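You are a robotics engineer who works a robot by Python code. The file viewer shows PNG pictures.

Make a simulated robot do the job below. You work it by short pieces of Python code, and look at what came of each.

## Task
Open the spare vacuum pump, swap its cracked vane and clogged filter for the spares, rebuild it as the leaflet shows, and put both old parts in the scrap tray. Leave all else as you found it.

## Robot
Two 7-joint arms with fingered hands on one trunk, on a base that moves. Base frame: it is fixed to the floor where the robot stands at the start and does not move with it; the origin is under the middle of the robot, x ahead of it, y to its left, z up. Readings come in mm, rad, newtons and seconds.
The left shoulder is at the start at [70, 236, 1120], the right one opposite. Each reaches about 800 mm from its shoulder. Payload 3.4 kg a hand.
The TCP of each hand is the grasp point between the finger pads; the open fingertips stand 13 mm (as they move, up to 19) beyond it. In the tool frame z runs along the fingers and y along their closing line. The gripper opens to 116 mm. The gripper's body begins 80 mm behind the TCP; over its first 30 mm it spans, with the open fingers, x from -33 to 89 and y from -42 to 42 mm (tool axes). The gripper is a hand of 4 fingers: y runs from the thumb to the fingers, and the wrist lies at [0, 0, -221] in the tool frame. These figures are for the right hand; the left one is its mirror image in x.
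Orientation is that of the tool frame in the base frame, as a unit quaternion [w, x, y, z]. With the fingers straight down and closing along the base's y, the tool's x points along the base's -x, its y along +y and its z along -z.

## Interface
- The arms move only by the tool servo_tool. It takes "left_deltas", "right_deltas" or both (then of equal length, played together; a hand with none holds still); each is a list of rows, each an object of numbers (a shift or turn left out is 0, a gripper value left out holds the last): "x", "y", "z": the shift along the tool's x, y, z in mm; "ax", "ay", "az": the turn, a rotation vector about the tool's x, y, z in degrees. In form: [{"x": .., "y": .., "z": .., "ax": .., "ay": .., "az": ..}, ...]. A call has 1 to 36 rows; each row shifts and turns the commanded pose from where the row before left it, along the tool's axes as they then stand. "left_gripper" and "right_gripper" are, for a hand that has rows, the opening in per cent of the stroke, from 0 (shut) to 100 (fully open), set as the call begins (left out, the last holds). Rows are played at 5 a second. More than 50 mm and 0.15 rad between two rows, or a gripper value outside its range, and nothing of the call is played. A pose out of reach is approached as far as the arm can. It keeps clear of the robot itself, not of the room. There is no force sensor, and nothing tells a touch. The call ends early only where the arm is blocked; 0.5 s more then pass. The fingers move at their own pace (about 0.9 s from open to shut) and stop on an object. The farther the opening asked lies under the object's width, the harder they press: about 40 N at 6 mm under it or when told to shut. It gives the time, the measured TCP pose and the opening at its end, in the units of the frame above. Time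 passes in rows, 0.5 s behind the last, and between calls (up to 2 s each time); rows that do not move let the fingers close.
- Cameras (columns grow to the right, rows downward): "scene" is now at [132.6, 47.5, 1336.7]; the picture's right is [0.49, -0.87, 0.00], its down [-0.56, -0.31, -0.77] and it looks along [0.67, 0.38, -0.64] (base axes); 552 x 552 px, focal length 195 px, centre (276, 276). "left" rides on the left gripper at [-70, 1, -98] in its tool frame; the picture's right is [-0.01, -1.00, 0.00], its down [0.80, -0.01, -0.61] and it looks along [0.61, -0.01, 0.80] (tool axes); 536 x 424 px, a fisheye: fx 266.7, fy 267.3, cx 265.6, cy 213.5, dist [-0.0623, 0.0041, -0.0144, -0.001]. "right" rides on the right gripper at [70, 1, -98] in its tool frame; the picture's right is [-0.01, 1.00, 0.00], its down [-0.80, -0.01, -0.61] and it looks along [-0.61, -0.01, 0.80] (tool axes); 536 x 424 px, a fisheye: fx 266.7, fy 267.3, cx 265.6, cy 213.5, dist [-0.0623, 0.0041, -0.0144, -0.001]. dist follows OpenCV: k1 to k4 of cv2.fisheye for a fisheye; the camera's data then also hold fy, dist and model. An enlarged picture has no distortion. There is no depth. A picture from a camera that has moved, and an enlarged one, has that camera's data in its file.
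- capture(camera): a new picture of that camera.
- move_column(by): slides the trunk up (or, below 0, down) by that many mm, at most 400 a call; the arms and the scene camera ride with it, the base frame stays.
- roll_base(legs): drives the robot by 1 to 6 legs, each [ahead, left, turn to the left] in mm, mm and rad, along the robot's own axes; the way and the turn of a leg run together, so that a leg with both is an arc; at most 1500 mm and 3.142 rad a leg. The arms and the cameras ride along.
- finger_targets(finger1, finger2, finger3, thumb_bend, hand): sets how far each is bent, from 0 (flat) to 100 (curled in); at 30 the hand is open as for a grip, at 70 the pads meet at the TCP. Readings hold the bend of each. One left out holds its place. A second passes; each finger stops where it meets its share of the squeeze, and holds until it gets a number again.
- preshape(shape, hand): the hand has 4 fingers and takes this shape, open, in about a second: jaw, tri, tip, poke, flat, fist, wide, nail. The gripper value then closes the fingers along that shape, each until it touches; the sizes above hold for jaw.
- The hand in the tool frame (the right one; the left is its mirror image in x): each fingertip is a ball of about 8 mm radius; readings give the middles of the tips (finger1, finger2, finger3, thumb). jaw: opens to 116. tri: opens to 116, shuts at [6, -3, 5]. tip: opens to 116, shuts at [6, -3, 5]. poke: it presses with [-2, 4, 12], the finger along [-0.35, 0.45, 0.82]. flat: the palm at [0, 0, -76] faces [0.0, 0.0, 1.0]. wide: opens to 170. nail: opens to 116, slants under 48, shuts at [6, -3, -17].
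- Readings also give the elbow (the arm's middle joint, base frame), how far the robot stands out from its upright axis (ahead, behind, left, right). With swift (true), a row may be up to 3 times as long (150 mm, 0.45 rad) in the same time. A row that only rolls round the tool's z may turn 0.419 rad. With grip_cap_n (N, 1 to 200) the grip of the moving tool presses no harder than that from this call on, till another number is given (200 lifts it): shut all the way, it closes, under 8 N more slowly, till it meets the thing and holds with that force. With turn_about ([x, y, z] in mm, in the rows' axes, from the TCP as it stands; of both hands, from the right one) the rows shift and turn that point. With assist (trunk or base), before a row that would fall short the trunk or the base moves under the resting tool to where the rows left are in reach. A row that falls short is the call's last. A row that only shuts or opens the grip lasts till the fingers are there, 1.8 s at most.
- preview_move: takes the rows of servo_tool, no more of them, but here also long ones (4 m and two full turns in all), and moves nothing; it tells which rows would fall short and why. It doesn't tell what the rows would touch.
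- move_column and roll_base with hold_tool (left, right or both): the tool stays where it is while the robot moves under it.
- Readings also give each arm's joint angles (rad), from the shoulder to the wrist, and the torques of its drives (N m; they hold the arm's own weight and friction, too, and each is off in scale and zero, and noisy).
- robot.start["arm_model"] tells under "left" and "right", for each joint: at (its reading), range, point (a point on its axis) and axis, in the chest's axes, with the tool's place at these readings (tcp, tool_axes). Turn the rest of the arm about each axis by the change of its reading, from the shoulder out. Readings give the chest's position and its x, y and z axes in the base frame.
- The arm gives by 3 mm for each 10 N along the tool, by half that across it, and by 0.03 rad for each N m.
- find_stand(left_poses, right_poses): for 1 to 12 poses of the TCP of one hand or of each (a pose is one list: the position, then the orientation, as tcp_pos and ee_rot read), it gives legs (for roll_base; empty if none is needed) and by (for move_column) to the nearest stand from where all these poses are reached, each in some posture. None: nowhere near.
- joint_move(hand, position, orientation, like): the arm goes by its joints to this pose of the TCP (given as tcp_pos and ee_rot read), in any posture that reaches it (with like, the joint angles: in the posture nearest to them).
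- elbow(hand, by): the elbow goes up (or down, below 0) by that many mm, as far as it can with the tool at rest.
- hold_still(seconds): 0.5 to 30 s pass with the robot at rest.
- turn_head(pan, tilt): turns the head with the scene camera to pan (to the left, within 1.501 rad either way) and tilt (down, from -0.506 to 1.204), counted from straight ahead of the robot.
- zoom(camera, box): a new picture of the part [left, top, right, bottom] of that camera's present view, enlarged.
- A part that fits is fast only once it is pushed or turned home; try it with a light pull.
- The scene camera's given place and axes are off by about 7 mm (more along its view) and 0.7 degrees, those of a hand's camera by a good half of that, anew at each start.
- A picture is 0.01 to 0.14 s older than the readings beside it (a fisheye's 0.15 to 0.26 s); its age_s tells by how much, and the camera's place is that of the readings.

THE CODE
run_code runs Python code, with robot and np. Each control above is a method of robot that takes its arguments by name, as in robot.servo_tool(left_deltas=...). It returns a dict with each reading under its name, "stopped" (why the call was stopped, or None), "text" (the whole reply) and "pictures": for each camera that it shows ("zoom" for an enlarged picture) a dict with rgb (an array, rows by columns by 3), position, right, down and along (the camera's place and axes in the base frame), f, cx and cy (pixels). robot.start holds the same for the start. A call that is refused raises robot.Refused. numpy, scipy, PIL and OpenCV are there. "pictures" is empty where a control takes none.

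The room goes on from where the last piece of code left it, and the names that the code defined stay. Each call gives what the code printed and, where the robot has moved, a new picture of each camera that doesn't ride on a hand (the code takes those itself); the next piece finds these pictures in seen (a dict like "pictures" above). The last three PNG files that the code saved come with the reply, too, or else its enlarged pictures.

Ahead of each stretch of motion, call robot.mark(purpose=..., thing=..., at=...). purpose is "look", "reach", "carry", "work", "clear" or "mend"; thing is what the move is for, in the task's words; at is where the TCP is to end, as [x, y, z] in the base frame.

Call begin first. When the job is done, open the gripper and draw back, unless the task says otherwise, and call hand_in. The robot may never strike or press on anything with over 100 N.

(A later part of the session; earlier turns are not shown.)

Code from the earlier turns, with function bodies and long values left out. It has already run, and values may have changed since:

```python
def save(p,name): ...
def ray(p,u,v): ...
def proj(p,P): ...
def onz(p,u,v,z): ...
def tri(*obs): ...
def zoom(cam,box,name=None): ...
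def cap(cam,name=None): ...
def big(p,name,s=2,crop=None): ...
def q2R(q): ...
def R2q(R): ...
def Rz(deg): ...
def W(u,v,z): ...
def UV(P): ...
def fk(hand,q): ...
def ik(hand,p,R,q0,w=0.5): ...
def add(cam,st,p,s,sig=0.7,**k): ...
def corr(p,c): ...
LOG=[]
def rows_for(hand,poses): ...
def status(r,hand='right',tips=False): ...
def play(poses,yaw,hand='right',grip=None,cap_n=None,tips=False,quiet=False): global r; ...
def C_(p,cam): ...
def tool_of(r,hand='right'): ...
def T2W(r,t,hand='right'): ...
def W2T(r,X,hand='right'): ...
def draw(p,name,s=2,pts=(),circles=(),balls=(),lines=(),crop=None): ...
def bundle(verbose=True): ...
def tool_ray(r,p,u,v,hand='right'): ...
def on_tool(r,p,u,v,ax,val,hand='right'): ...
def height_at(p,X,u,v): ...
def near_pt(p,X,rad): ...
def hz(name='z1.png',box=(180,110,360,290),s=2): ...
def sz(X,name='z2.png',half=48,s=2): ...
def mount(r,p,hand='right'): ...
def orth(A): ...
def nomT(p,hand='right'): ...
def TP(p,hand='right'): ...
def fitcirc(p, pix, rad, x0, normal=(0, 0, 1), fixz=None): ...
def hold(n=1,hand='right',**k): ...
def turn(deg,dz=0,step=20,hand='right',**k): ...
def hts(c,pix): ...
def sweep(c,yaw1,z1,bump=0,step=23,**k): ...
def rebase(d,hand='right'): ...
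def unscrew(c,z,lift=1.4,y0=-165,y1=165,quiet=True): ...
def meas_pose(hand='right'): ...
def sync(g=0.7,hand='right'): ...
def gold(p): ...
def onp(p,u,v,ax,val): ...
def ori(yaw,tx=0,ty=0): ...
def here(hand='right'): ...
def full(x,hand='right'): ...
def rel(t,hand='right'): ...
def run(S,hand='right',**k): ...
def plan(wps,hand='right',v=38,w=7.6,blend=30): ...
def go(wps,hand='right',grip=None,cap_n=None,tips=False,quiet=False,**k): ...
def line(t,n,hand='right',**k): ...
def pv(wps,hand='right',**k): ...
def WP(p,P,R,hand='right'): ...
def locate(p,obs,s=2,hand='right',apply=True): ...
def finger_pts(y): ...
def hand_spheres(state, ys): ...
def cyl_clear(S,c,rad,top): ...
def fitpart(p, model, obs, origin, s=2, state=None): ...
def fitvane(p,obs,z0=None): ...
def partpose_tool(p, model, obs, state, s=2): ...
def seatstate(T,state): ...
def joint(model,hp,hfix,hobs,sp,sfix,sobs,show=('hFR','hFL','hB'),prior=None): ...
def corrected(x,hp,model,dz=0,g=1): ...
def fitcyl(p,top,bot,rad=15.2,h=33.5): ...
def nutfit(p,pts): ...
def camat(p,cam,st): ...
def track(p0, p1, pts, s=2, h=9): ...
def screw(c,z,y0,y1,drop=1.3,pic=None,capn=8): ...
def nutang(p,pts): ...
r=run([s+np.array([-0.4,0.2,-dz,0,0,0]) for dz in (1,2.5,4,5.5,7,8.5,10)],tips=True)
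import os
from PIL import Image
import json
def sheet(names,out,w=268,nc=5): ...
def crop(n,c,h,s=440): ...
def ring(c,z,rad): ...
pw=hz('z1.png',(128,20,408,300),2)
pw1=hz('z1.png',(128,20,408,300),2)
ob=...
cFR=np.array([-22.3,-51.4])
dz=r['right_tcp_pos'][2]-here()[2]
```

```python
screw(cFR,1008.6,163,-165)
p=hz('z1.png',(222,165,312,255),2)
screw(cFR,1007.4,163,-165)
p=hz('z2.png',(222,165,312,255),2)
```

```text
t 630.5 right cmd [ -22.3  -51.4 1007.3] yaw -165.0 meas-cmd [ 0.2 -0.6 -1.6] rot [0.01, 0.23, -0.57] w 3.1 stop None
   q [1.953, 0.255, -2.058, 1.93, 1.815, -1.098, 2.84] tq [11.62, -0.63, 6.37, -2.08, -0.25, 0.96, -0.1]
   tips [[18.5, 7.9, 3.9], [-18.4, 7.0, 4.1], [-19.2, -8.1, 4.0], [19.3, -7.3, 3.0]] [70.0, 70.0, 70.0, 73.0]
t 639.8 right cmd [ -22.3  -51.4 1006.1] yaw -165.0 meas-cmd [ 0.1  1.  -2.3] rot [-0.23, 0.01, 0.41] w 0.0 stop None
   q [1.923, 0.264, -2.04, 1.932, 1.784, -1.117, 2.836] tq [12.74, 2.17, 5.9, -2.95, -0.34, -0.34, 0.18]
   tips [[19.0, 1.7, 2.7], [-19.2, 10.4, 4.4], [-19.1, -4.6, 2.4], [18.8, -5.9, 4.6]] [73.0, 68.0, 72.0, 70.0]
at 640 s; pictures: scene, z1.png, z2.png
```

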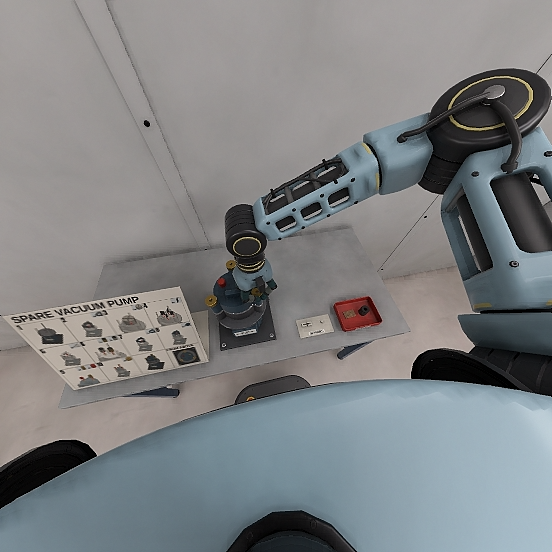

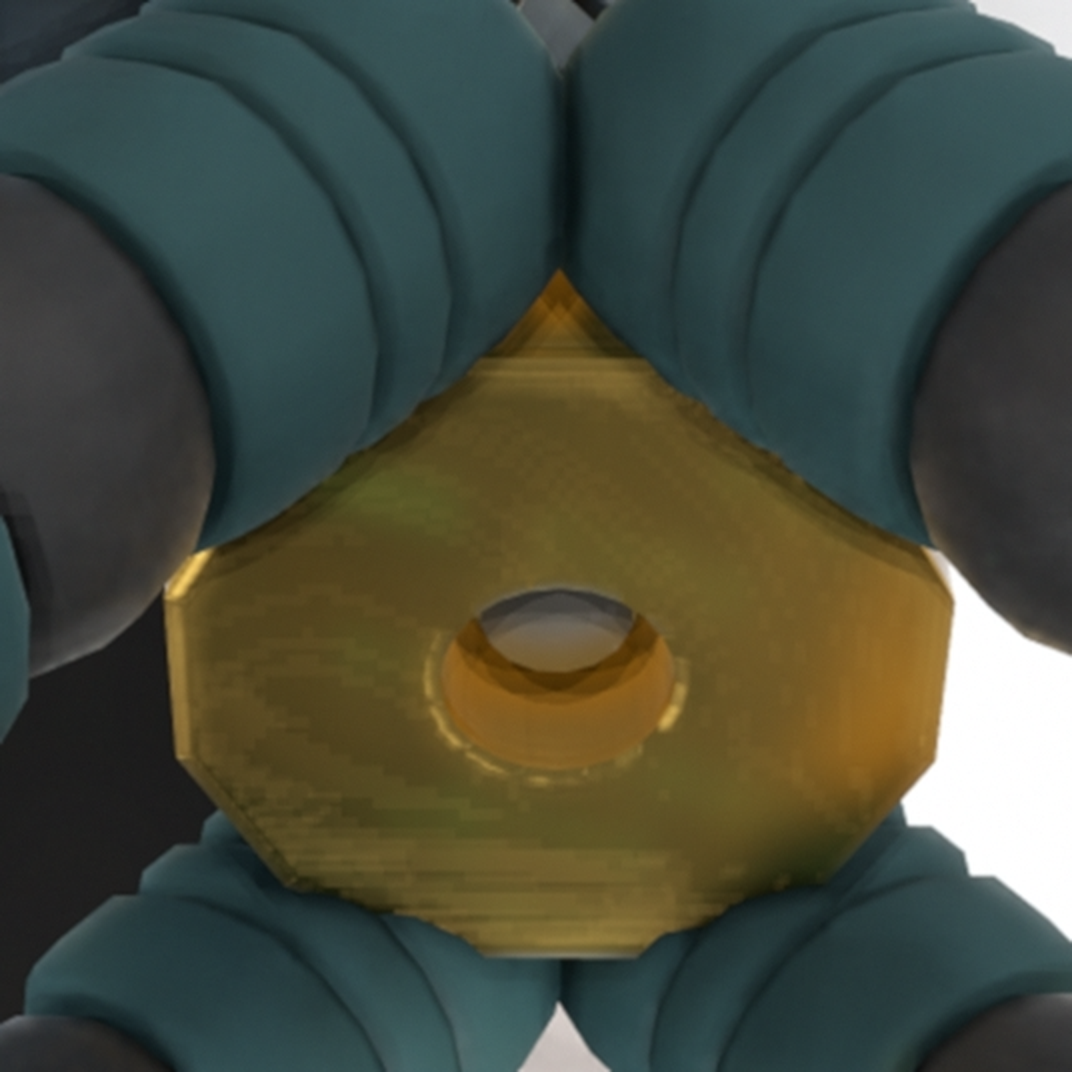

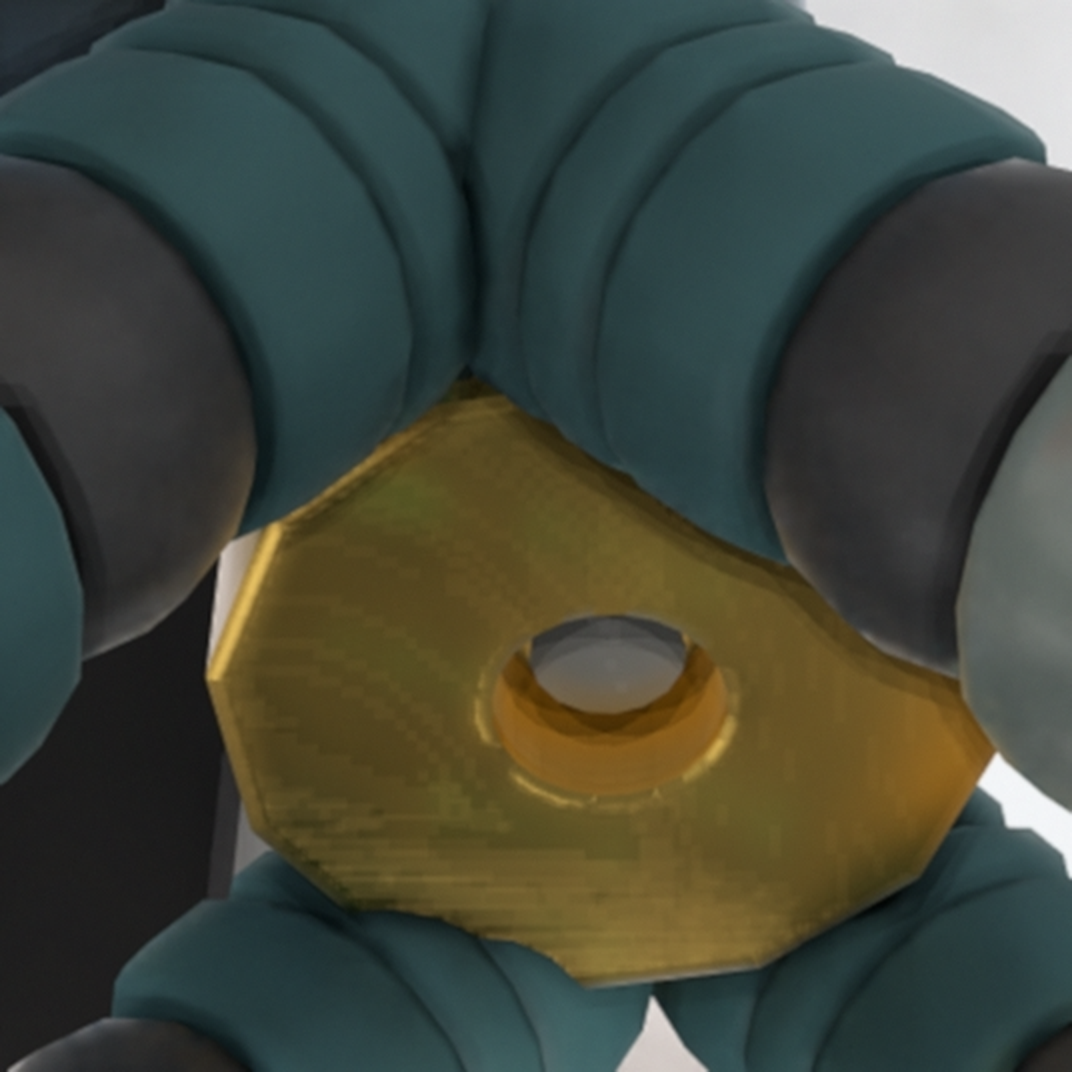

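```python
sweep(cFR,-85,1006.6,bump=1.5,grip=16,quiet=True)
pa=hz('z1.png',(222,165,312,255),2)
hold(1,grip=0,cap_n=8,tips=True)
sweep(cFR,-140,1006.5,step=18,tips=True)
pc=hz('z2.png',(222,165,312,255),2)
```

```text
t 643.6 right cmd [ -22.3  -51.4 1006.6] yaw -85.0 meas-cmd [-0.7 -0.4 -2.1] rot [-0.21, 0.27, -0.1] w 2.7 stop None
   q [1.845, 0.304, -1.962, 1.934, 1.721, -1.197, 1.463] tq [12.85, 1.09, 6.2, -0.82, -0.17, -0.06, -0.05]
   tips [[18.5, 6.9, 4.7], [-18.6, 10.7, 3.2], [-18.7, -9.7, 4.6], [18.8, -5.6, 3.7]] [71.0, 69.0, 69.0, 72.0]
t 645.2 right cmd [ -22.3  -51.4 1006.5] yaw -140.0 meas-cmd [-0.8 -1.  -2.8] rot [-0.09, -0.13, 0.88] w 1.1 stop None
   q [1.89, 0.284, -2.004, 1.936, 1.752, -1.154, 2.403] tq [14.22, 0.43, 8.49, -4.09, -0.42, 0.68, 0.43]
   tips [[18.4, 1.1, 1.9], [-19.4, 7.9, 3.6], [-18.7, -1.5, 1.8], [19.2, -6.1, 3.5]] [74.0, 70.0, 73.0, 73.0]
at 645 s; pictures: scene, z1.png, z2.png
```

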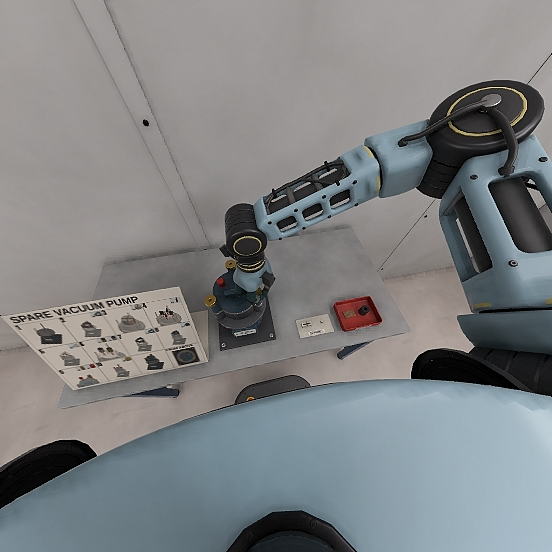

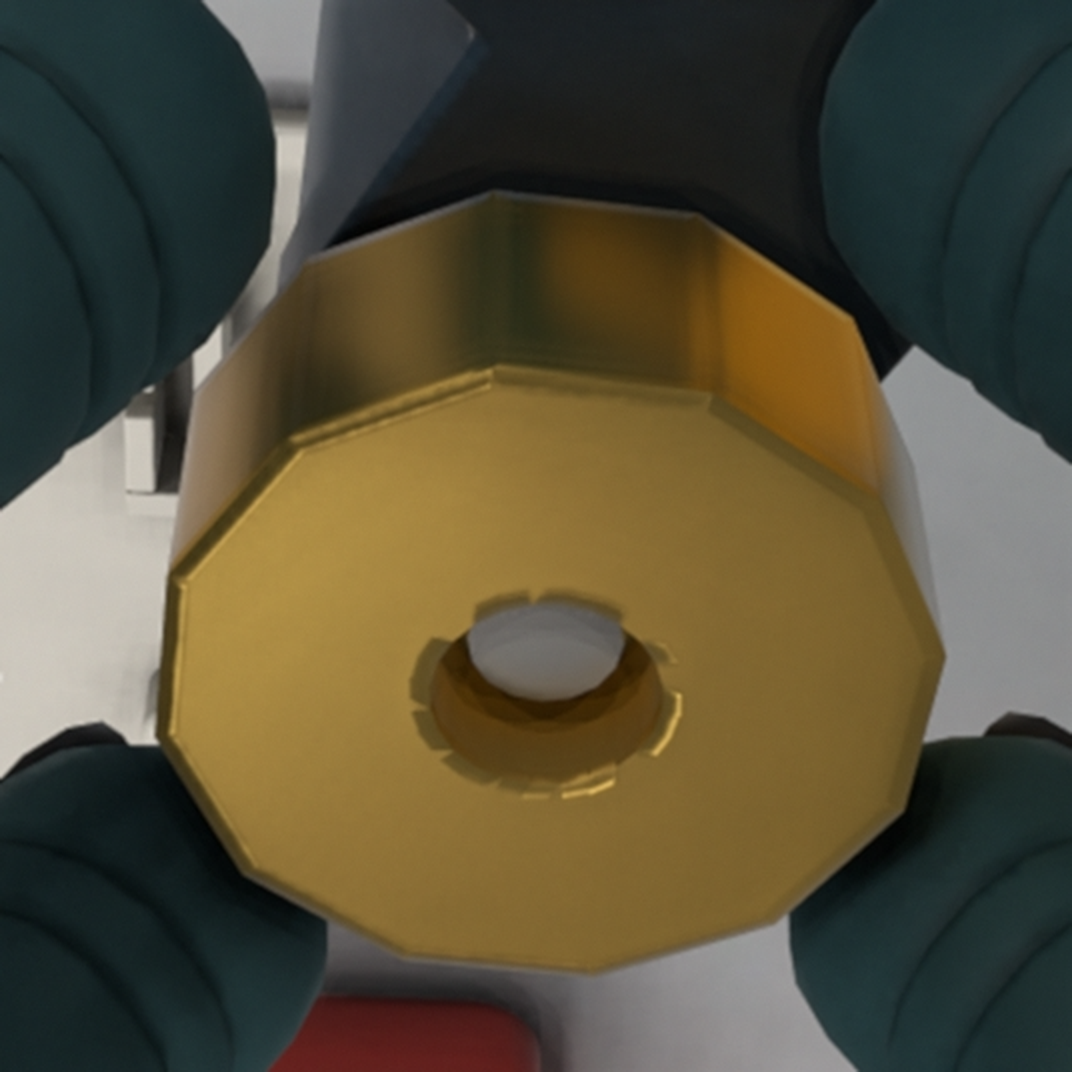

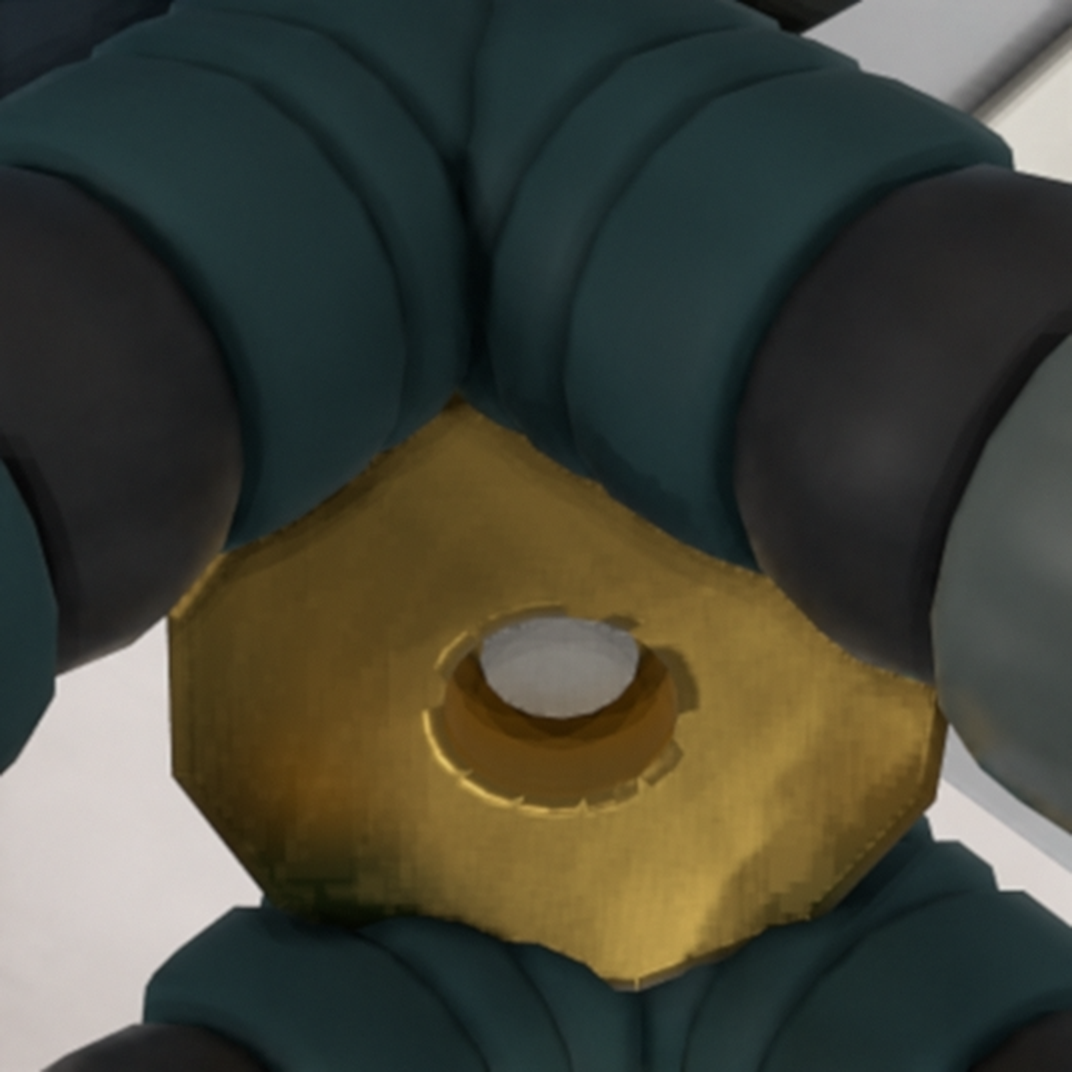

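```python
print(nutang(pa,[(494,365),(713,393),(878,503),(945,657),(905,812),(778,922),(594,974),(399,956),(243,875),(157,737),(169,574),(292,438)]))
print(nutang(pc,[(167,612),(172,775),(636,992),(936,803)]))
fs=sorted(os.listdir('pics')); zs=[f for f in fs if f.endswith('zoom.png')]
print(zs[-22:])
def load(n):
    d=json.load(open('pics/'+n+'_zoom.json')); d={k:(np.array(v) if isinstance(v,list) else v) for k,v in d.items()}
    d['rgb']=np.array(Image.open('pics/'+n+'_zoom.png').convert('RGB')); return d
sheet([f for f in zs if int(f[:3])<20][:12],'z1.png',w=330,nc=4)
```

```text
(array([-0.7, -0.2, -3.2]), np.float64(-6.619455127392144))
(array([ 0.2,  0.3, -5.1]), np.float64(-11.239174985297069))
['749_zoom.png', '752_zoom.png', '755_zoom.png', '757_zoom.png', '761_zoom.png', '762_zoom.png', '765_zoom.png', '767_zoom.png', '768_zoom.png', '772_zoom.png', '773_zoom.png', '777_zoom.png', '778_zoom.png', '781_zoom.png', '784_zoom.png', '787_zoom.png', '790_zoom.png', '794_zoom.png', '799_zoom.png', '803_zoom.png', '806_zoom.png', '809_zoom.png']
at 645 s; pictures: z1.png
```

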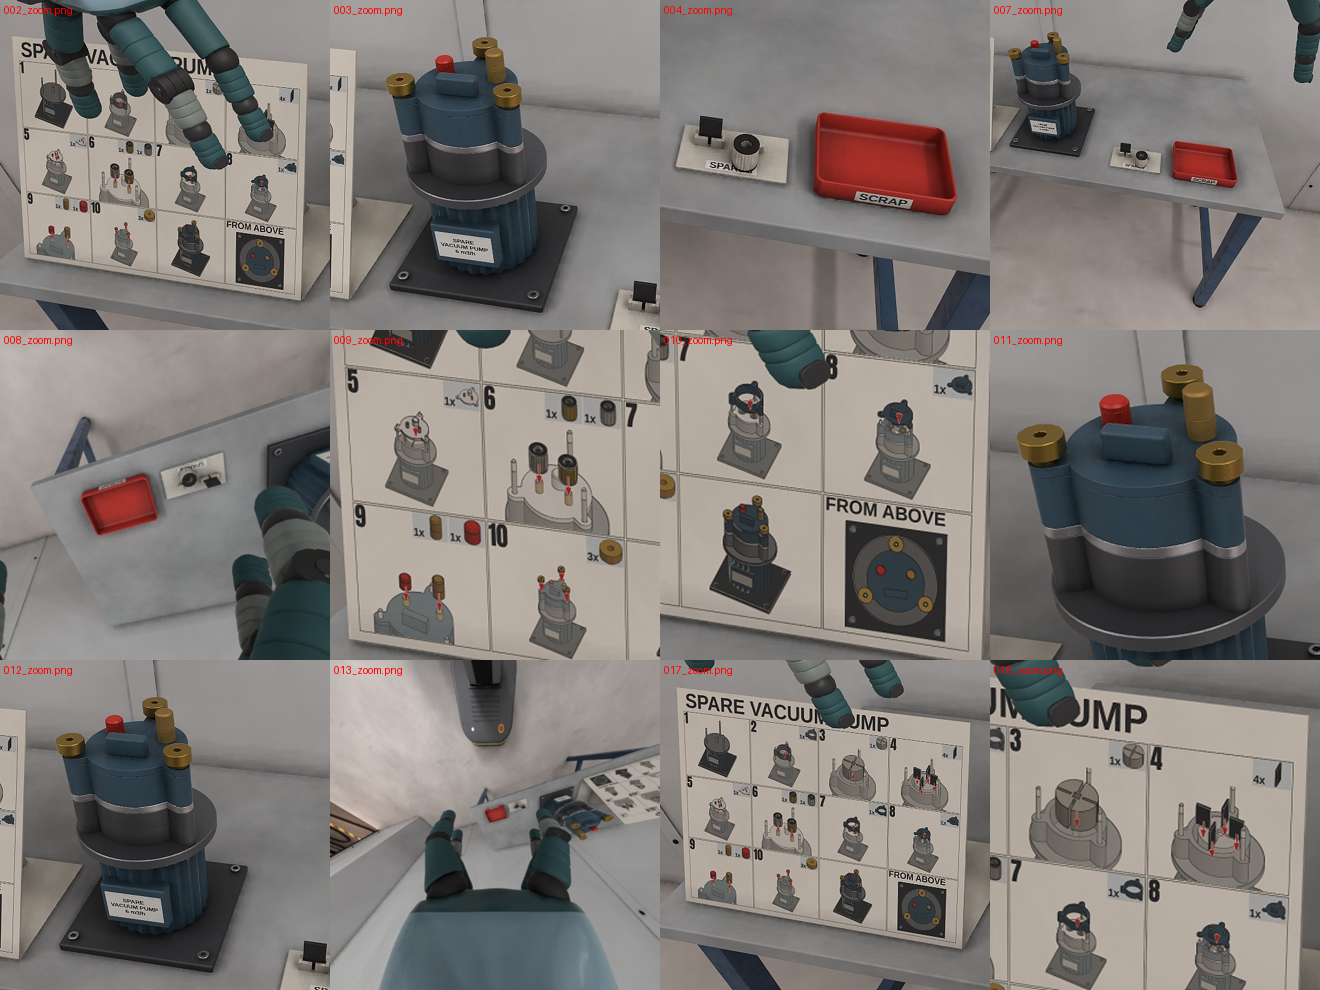

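```python
from scipy.ndimage import map_coordinates, gaussian_filter1d
def depth(n,verts,hx,ys):
    p_=load(n); t=TP(p_); c,res=fitcirc(t,np.array(verts)/2,15,(0,0,0))
    im=p_['rgb'].astype(float)
    yy=np.arange(ys-14,ys+14,0.25)/2; out=[]
    for dx in (-6,-3,0,3,6):
        prof=map_coordinates(im[...,2],[yy-0.5,np.full_like(yy,(hx+dx)/2-0.5)],order=3)
        g=-gaussian_filter1d(prof,4,order=1); out.append(yy[np.argmax(g)])
    ye=np.median(out)
    X=onz(t,hx/2,ye,c[2]); dirv=X-t['position']; h=dirv[:2]/np.linalg.norm(dirv[:2]); ta=np.linalg.norm(dirv[:2])/dirv[2]
    xs=(X-c)[:2]@h
    print(n,'nut',np.round(c,2).tolist(),'rms %.2f'%np.std(res),'edge %.1f'%(ye*2),'depth %.2f'%((4-xs)/ta))
depth('120',[(430,294),(653,291),(833,381),(929,526),(913,690),(639,890),(448,890),(276,816),(172,692),(156,532),(248,382)],541,618)
depth('189',[(526,283),(733,329),(873,449),(918,602),(855,752),(713,854),(531,893),(349,860),(201,756),(137,614),(178,455),(318,333)],527,615)
depth('670',[(589,261),(799,312),(942,433),(989,588),(925,740),(780,845),(596,886),(413,854),(263,752),(196,603),(237,441),(378,314)],591,606)
V730=[(490,357),(706,393),(870,508),(927,667),(877,822),(741,932),(555,978),(361,951),(207,859),(126,718),(150,548),(280,422)]
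depth('730',V730,524,697)
print([f for f in zs if 734<int(f[:3])<750])
depth('806',[(494,365),(713,393),(878,503),(945,657),(905,812),(778,922),(594,974),(399,956),(243,875),(157,737),(169,574),(292,438)],546,701)
depth('809',[(167,612),(172,775),(636,992),(936,803)],560,717)
```

```text
120 nut [0.82, -0.34, -0.02] rms 0.05 edge 617.0 depth 4.80
189 nut [-0.06, -0.94, 1.2] rms 0.06 edge 615.5 depth 4.80
670 nut [1.47, 1.5, -0.02] rms 0.08 edge 606.0 depth 4.64
730 nut [0.27, -1.04, -4.12] rms 0.07 edge 697.2 depth 4.53
['737_zoom.png', '740_zoom.png', '742_zoom.png', '744_zoom.png', '747_zoom.png', '749_zoom.png']
806 nut [-0.67, -0.21, -3.17] rms 0.09 edge 700.5 depth 4.49
809 nut [0.24, 0.31, -5.14] rms 0.02 edge 717.8 depth 4.32
at 645 s; pictures: none, as the robot has not moved
```

```python
depth('742',[(478,296),(694,306),(866,398),(950,545),(922,703),(808,824),(638,889),(452,884),(292,810),(189,677),(186,521),(289,378)],562,621)
line((cFR[0],cFR[1],1010.3,-140),1,tips=True)
robot.mark(purpose='clear',thing='front-right nut',at=W(-130,-230,1110).tolist())
hold(4,grip=17,tips=True)
pf=hz('z1.png',(222,165,312,255),2)
```

```text
742 nut [-0.38, 0.46, 1.39] rms 0.06 edge 621.2 depth 4.61
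t 645.8 right cmd [ -22.3  -51.4 1010.3] yaw -140.0 meas-cmd [-0.8 -1.  -6.2] rot [-0.13, 0.09, 0.88] w 0.5 stop None
   q [1.909, 0.281, -2.014, 1.941, 1.766, -1.143, 2.402] tq [16.76, 1.64, 10.66, -3.33, -0.06, 0.34, 0.37]
   tips [[18.4, 1.1, 1.9], [-19.4, 7.9, 3.6], [-18.7, -3.4, 3.6], [19.2, -6.1, 3.5]] [74.0, 70.0, 73.0, 73.0]
t 647.4 right cmd [ -22.3  -51.4 1010.3] yaw -140.0 meas-cmd [-0.1  0.5  0.7] rot [-0.02, 0.11, 0.11] w 20.6 stop None
   q [1.918, 0.284, -2.007, 1.939, 1.782, -1.152, 2.403] tq [10.64, 0.42, 5.59, -1.47, -0.08, 0.16, -0.11]
   tips [[18.9, 18.2, 3.8], [-18.6, 18.0, 5.4], [-19.2, -18.5, 4.2], [19.5, -18.3, 5.5]] [63.0, 63.0, 63.0, 63.0]
at 647 s; pictures: scene, z1.png
```

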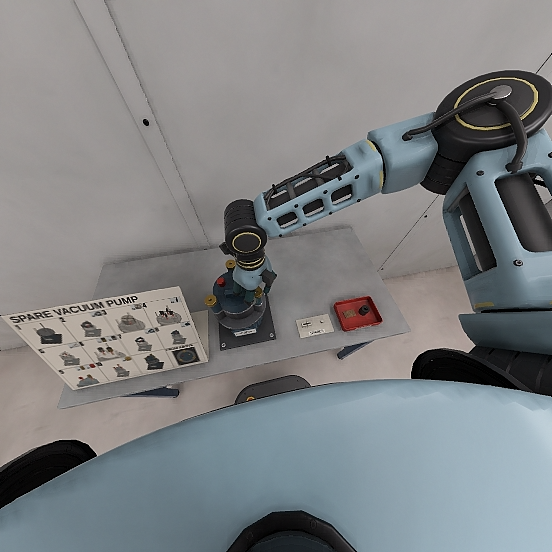

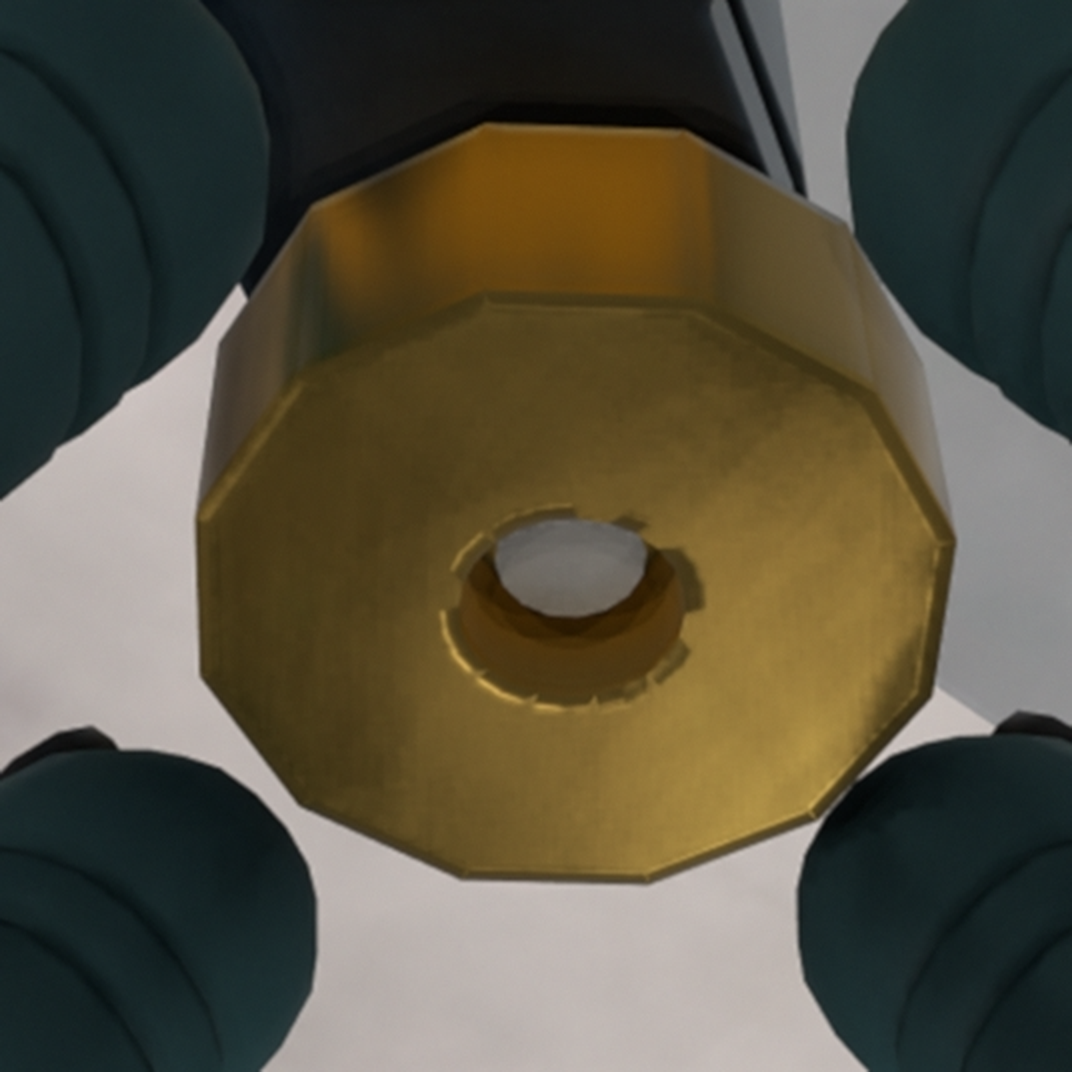

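```python
S=plan([(cFR[0],cFR[1],1085,-140),(-70,-230,1120,-110)],blend=[28],w=8.0)
print(np.round(S[:,:4],0))
robot.mark(purpose='clear',thing='spare vacuum pump',at=W(-70,-230,1120).tolist())
k=int(np.argmax(S[:,2]>1050))+1
run(S[:k],quiet=True)
run(S[k:],grip=100,cap_n=200,tips=True)
```

```text
[[ -22.  -51. 1024. -140.]
 [ -22.  -51. 1053. -140.]
 [ -25.  -63. 1084. -138.]
 [ -34.  -96. 1094. -133.]
 [ -43. -129. 1100. -127.]
 [ -52. -163. 1107. -121.]
 [ -61. -196. 1113. -116.]
 [ -67. -219. 1118. -112.]
 [ -70. -230. 1120. -110.]]
t 650.4 right cmd [ -70. -230. 1120.] yaw -110.0 meas-cmd [ 1.2 -0.2 -2.3] rot [0.15, -0.05, -0.14] w 115.5 stop None
   q [2.169, 1.098, -1.909, 2.405, 1.897, -1.51, 1.6] tq [8.13, -4.25, 4.55, -1.97, -0.07, 0.15, -0.12]
   tips [[19.2, 65.7, 5.4], [-18.7, 65.6, 5.2], [-19.5, -65.9, 4.8], [19.1, -65.7, 4.4]] [30.0, 30.0, 29.0, 30.0]
at 650 s; pictures: scene
```

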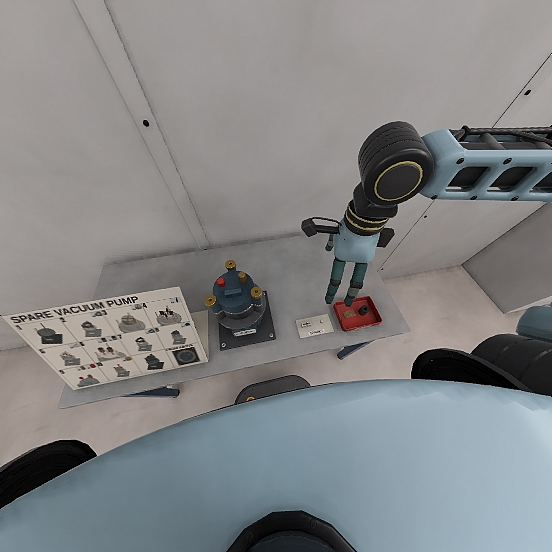

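```python
a=sz(W(11,8,930),None,half=52)
A=Image.fromarray(a['rgb']).resize((700,700),Image.LANCZOS); B=Image.open('pics/023_zoom.png').convert('RGB').resize((700,700),Image.LANCZOS)
S_=Image.new('RGB',(1400,700)); S_.paste(B,(0,0)); S_.paste(A,(700,0)); S_.save('z1.png')
b=zoom('scene',[285,262,395,372]); big(b,'z2.png',2)
c_=zoom('scene',[0,110,420,530]); big(c_,'z3.png',2)
print(r['left_grip_width'],r['right_grip_width'])
```

```text
116.1 115.5
at 650 s; pictures: z1.png, z2.png, z3.png
```

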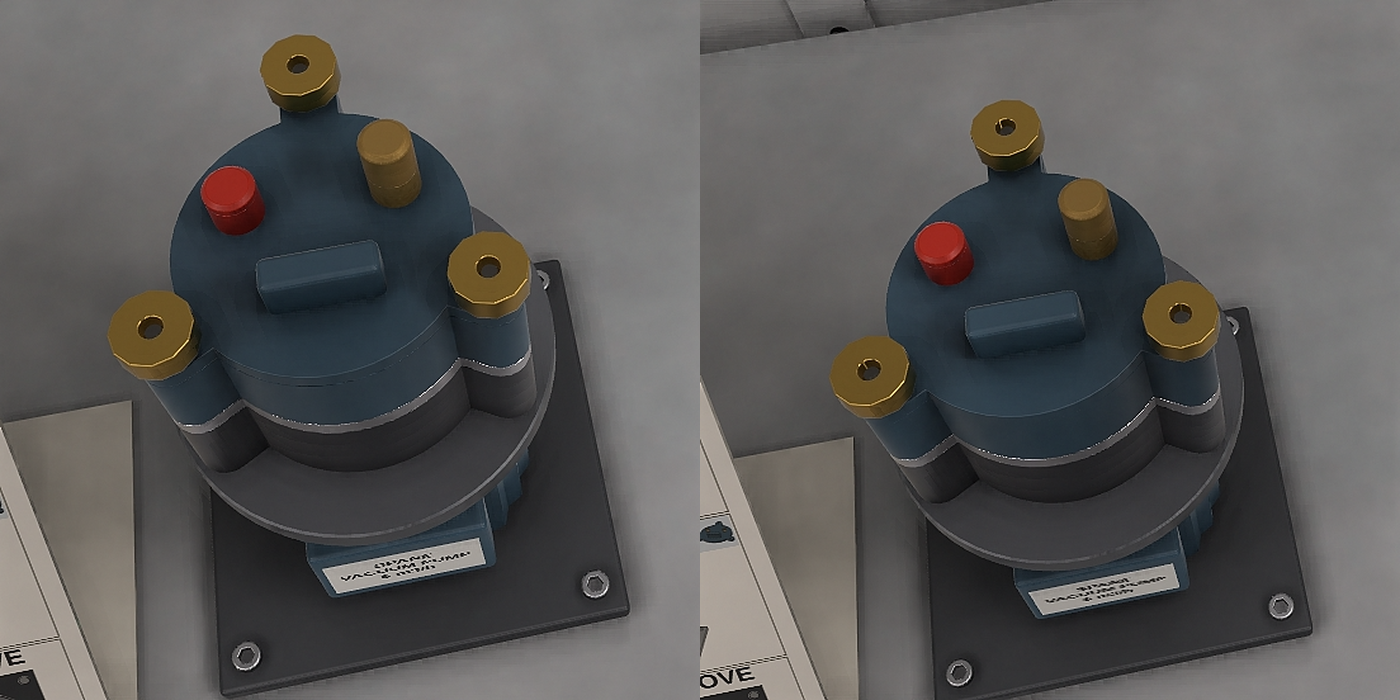

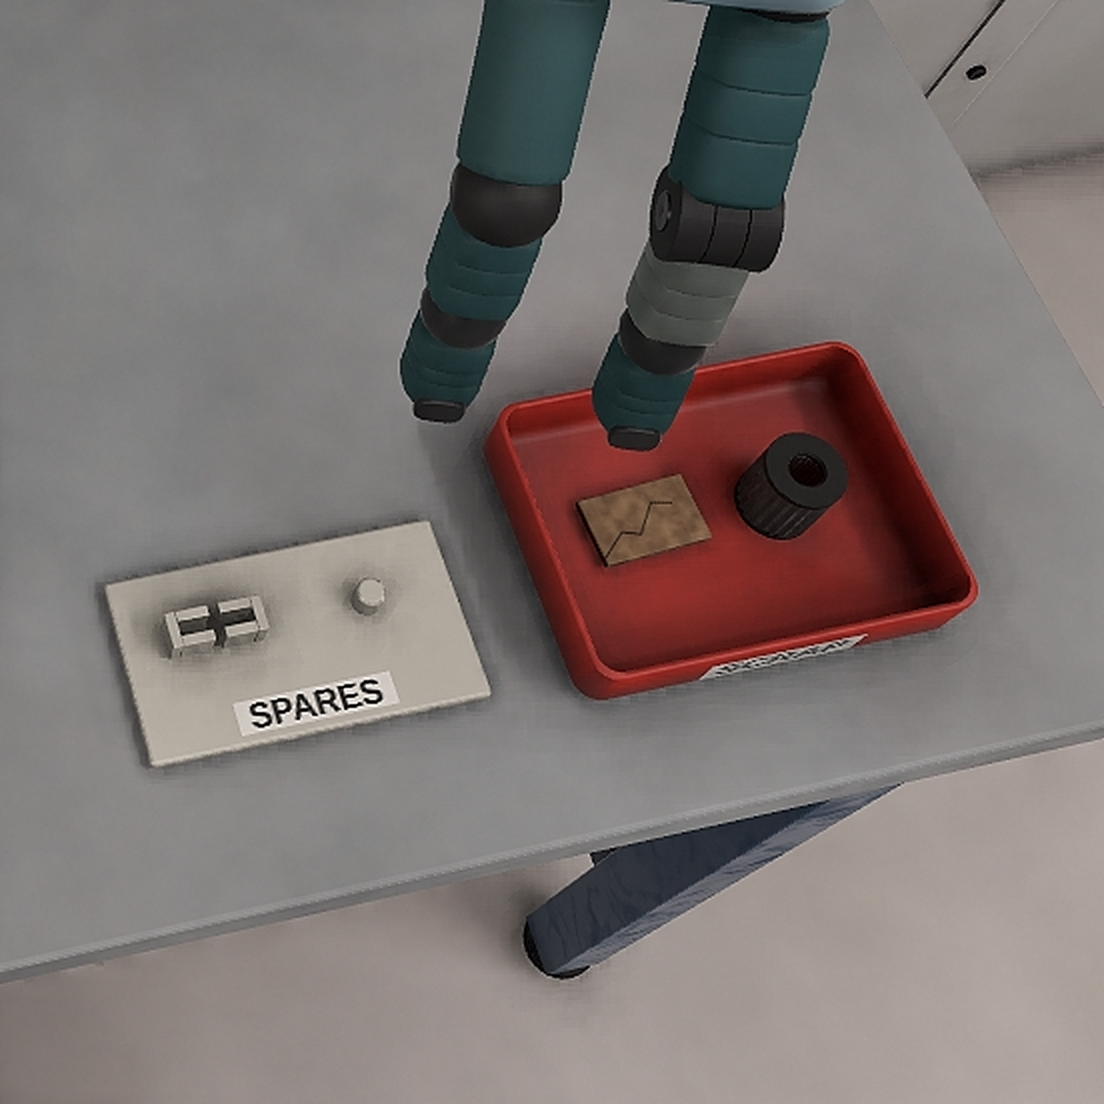

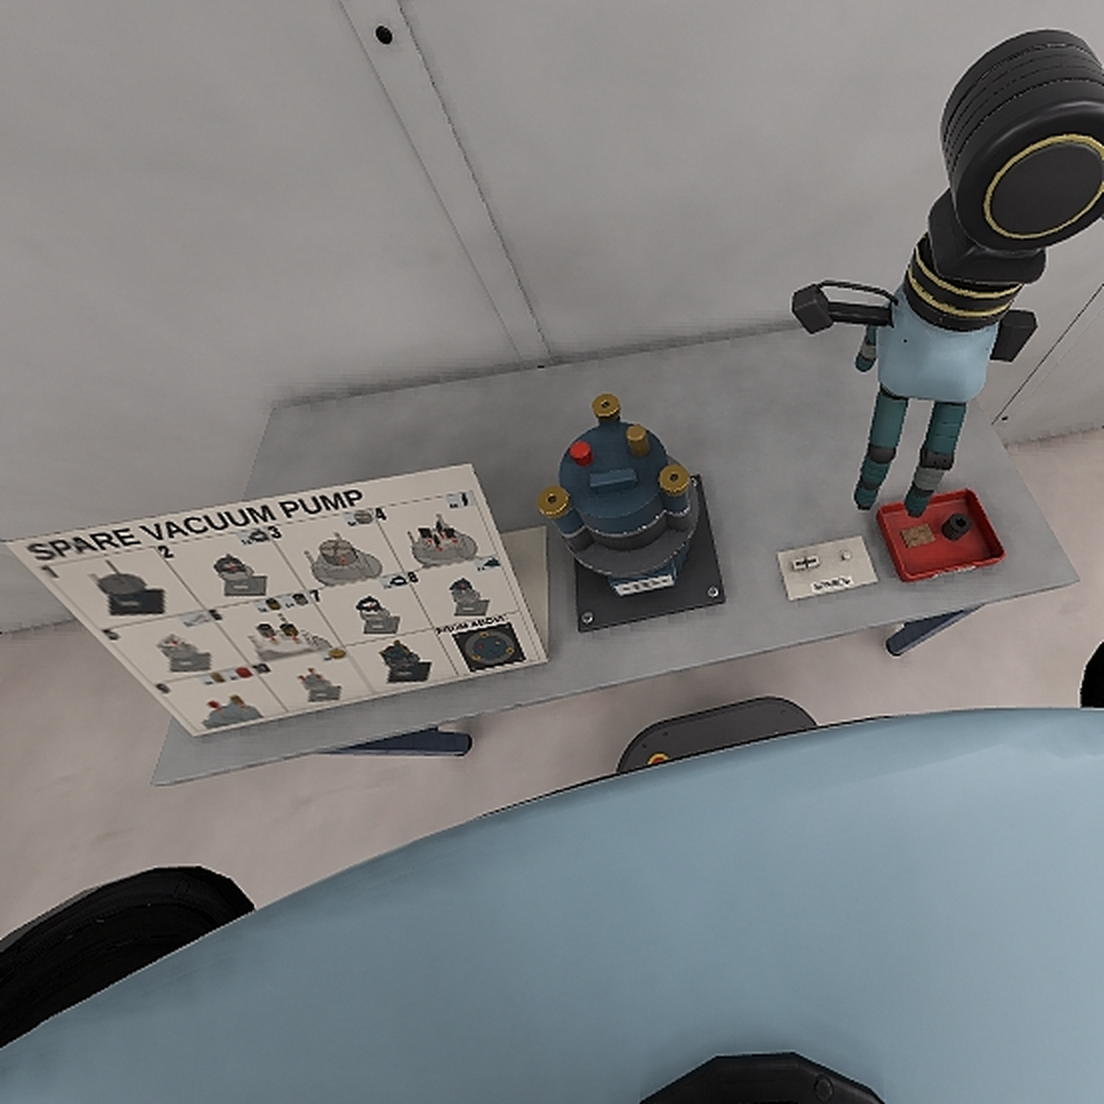

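Request:
hand_in()

```text
Handed in.
```

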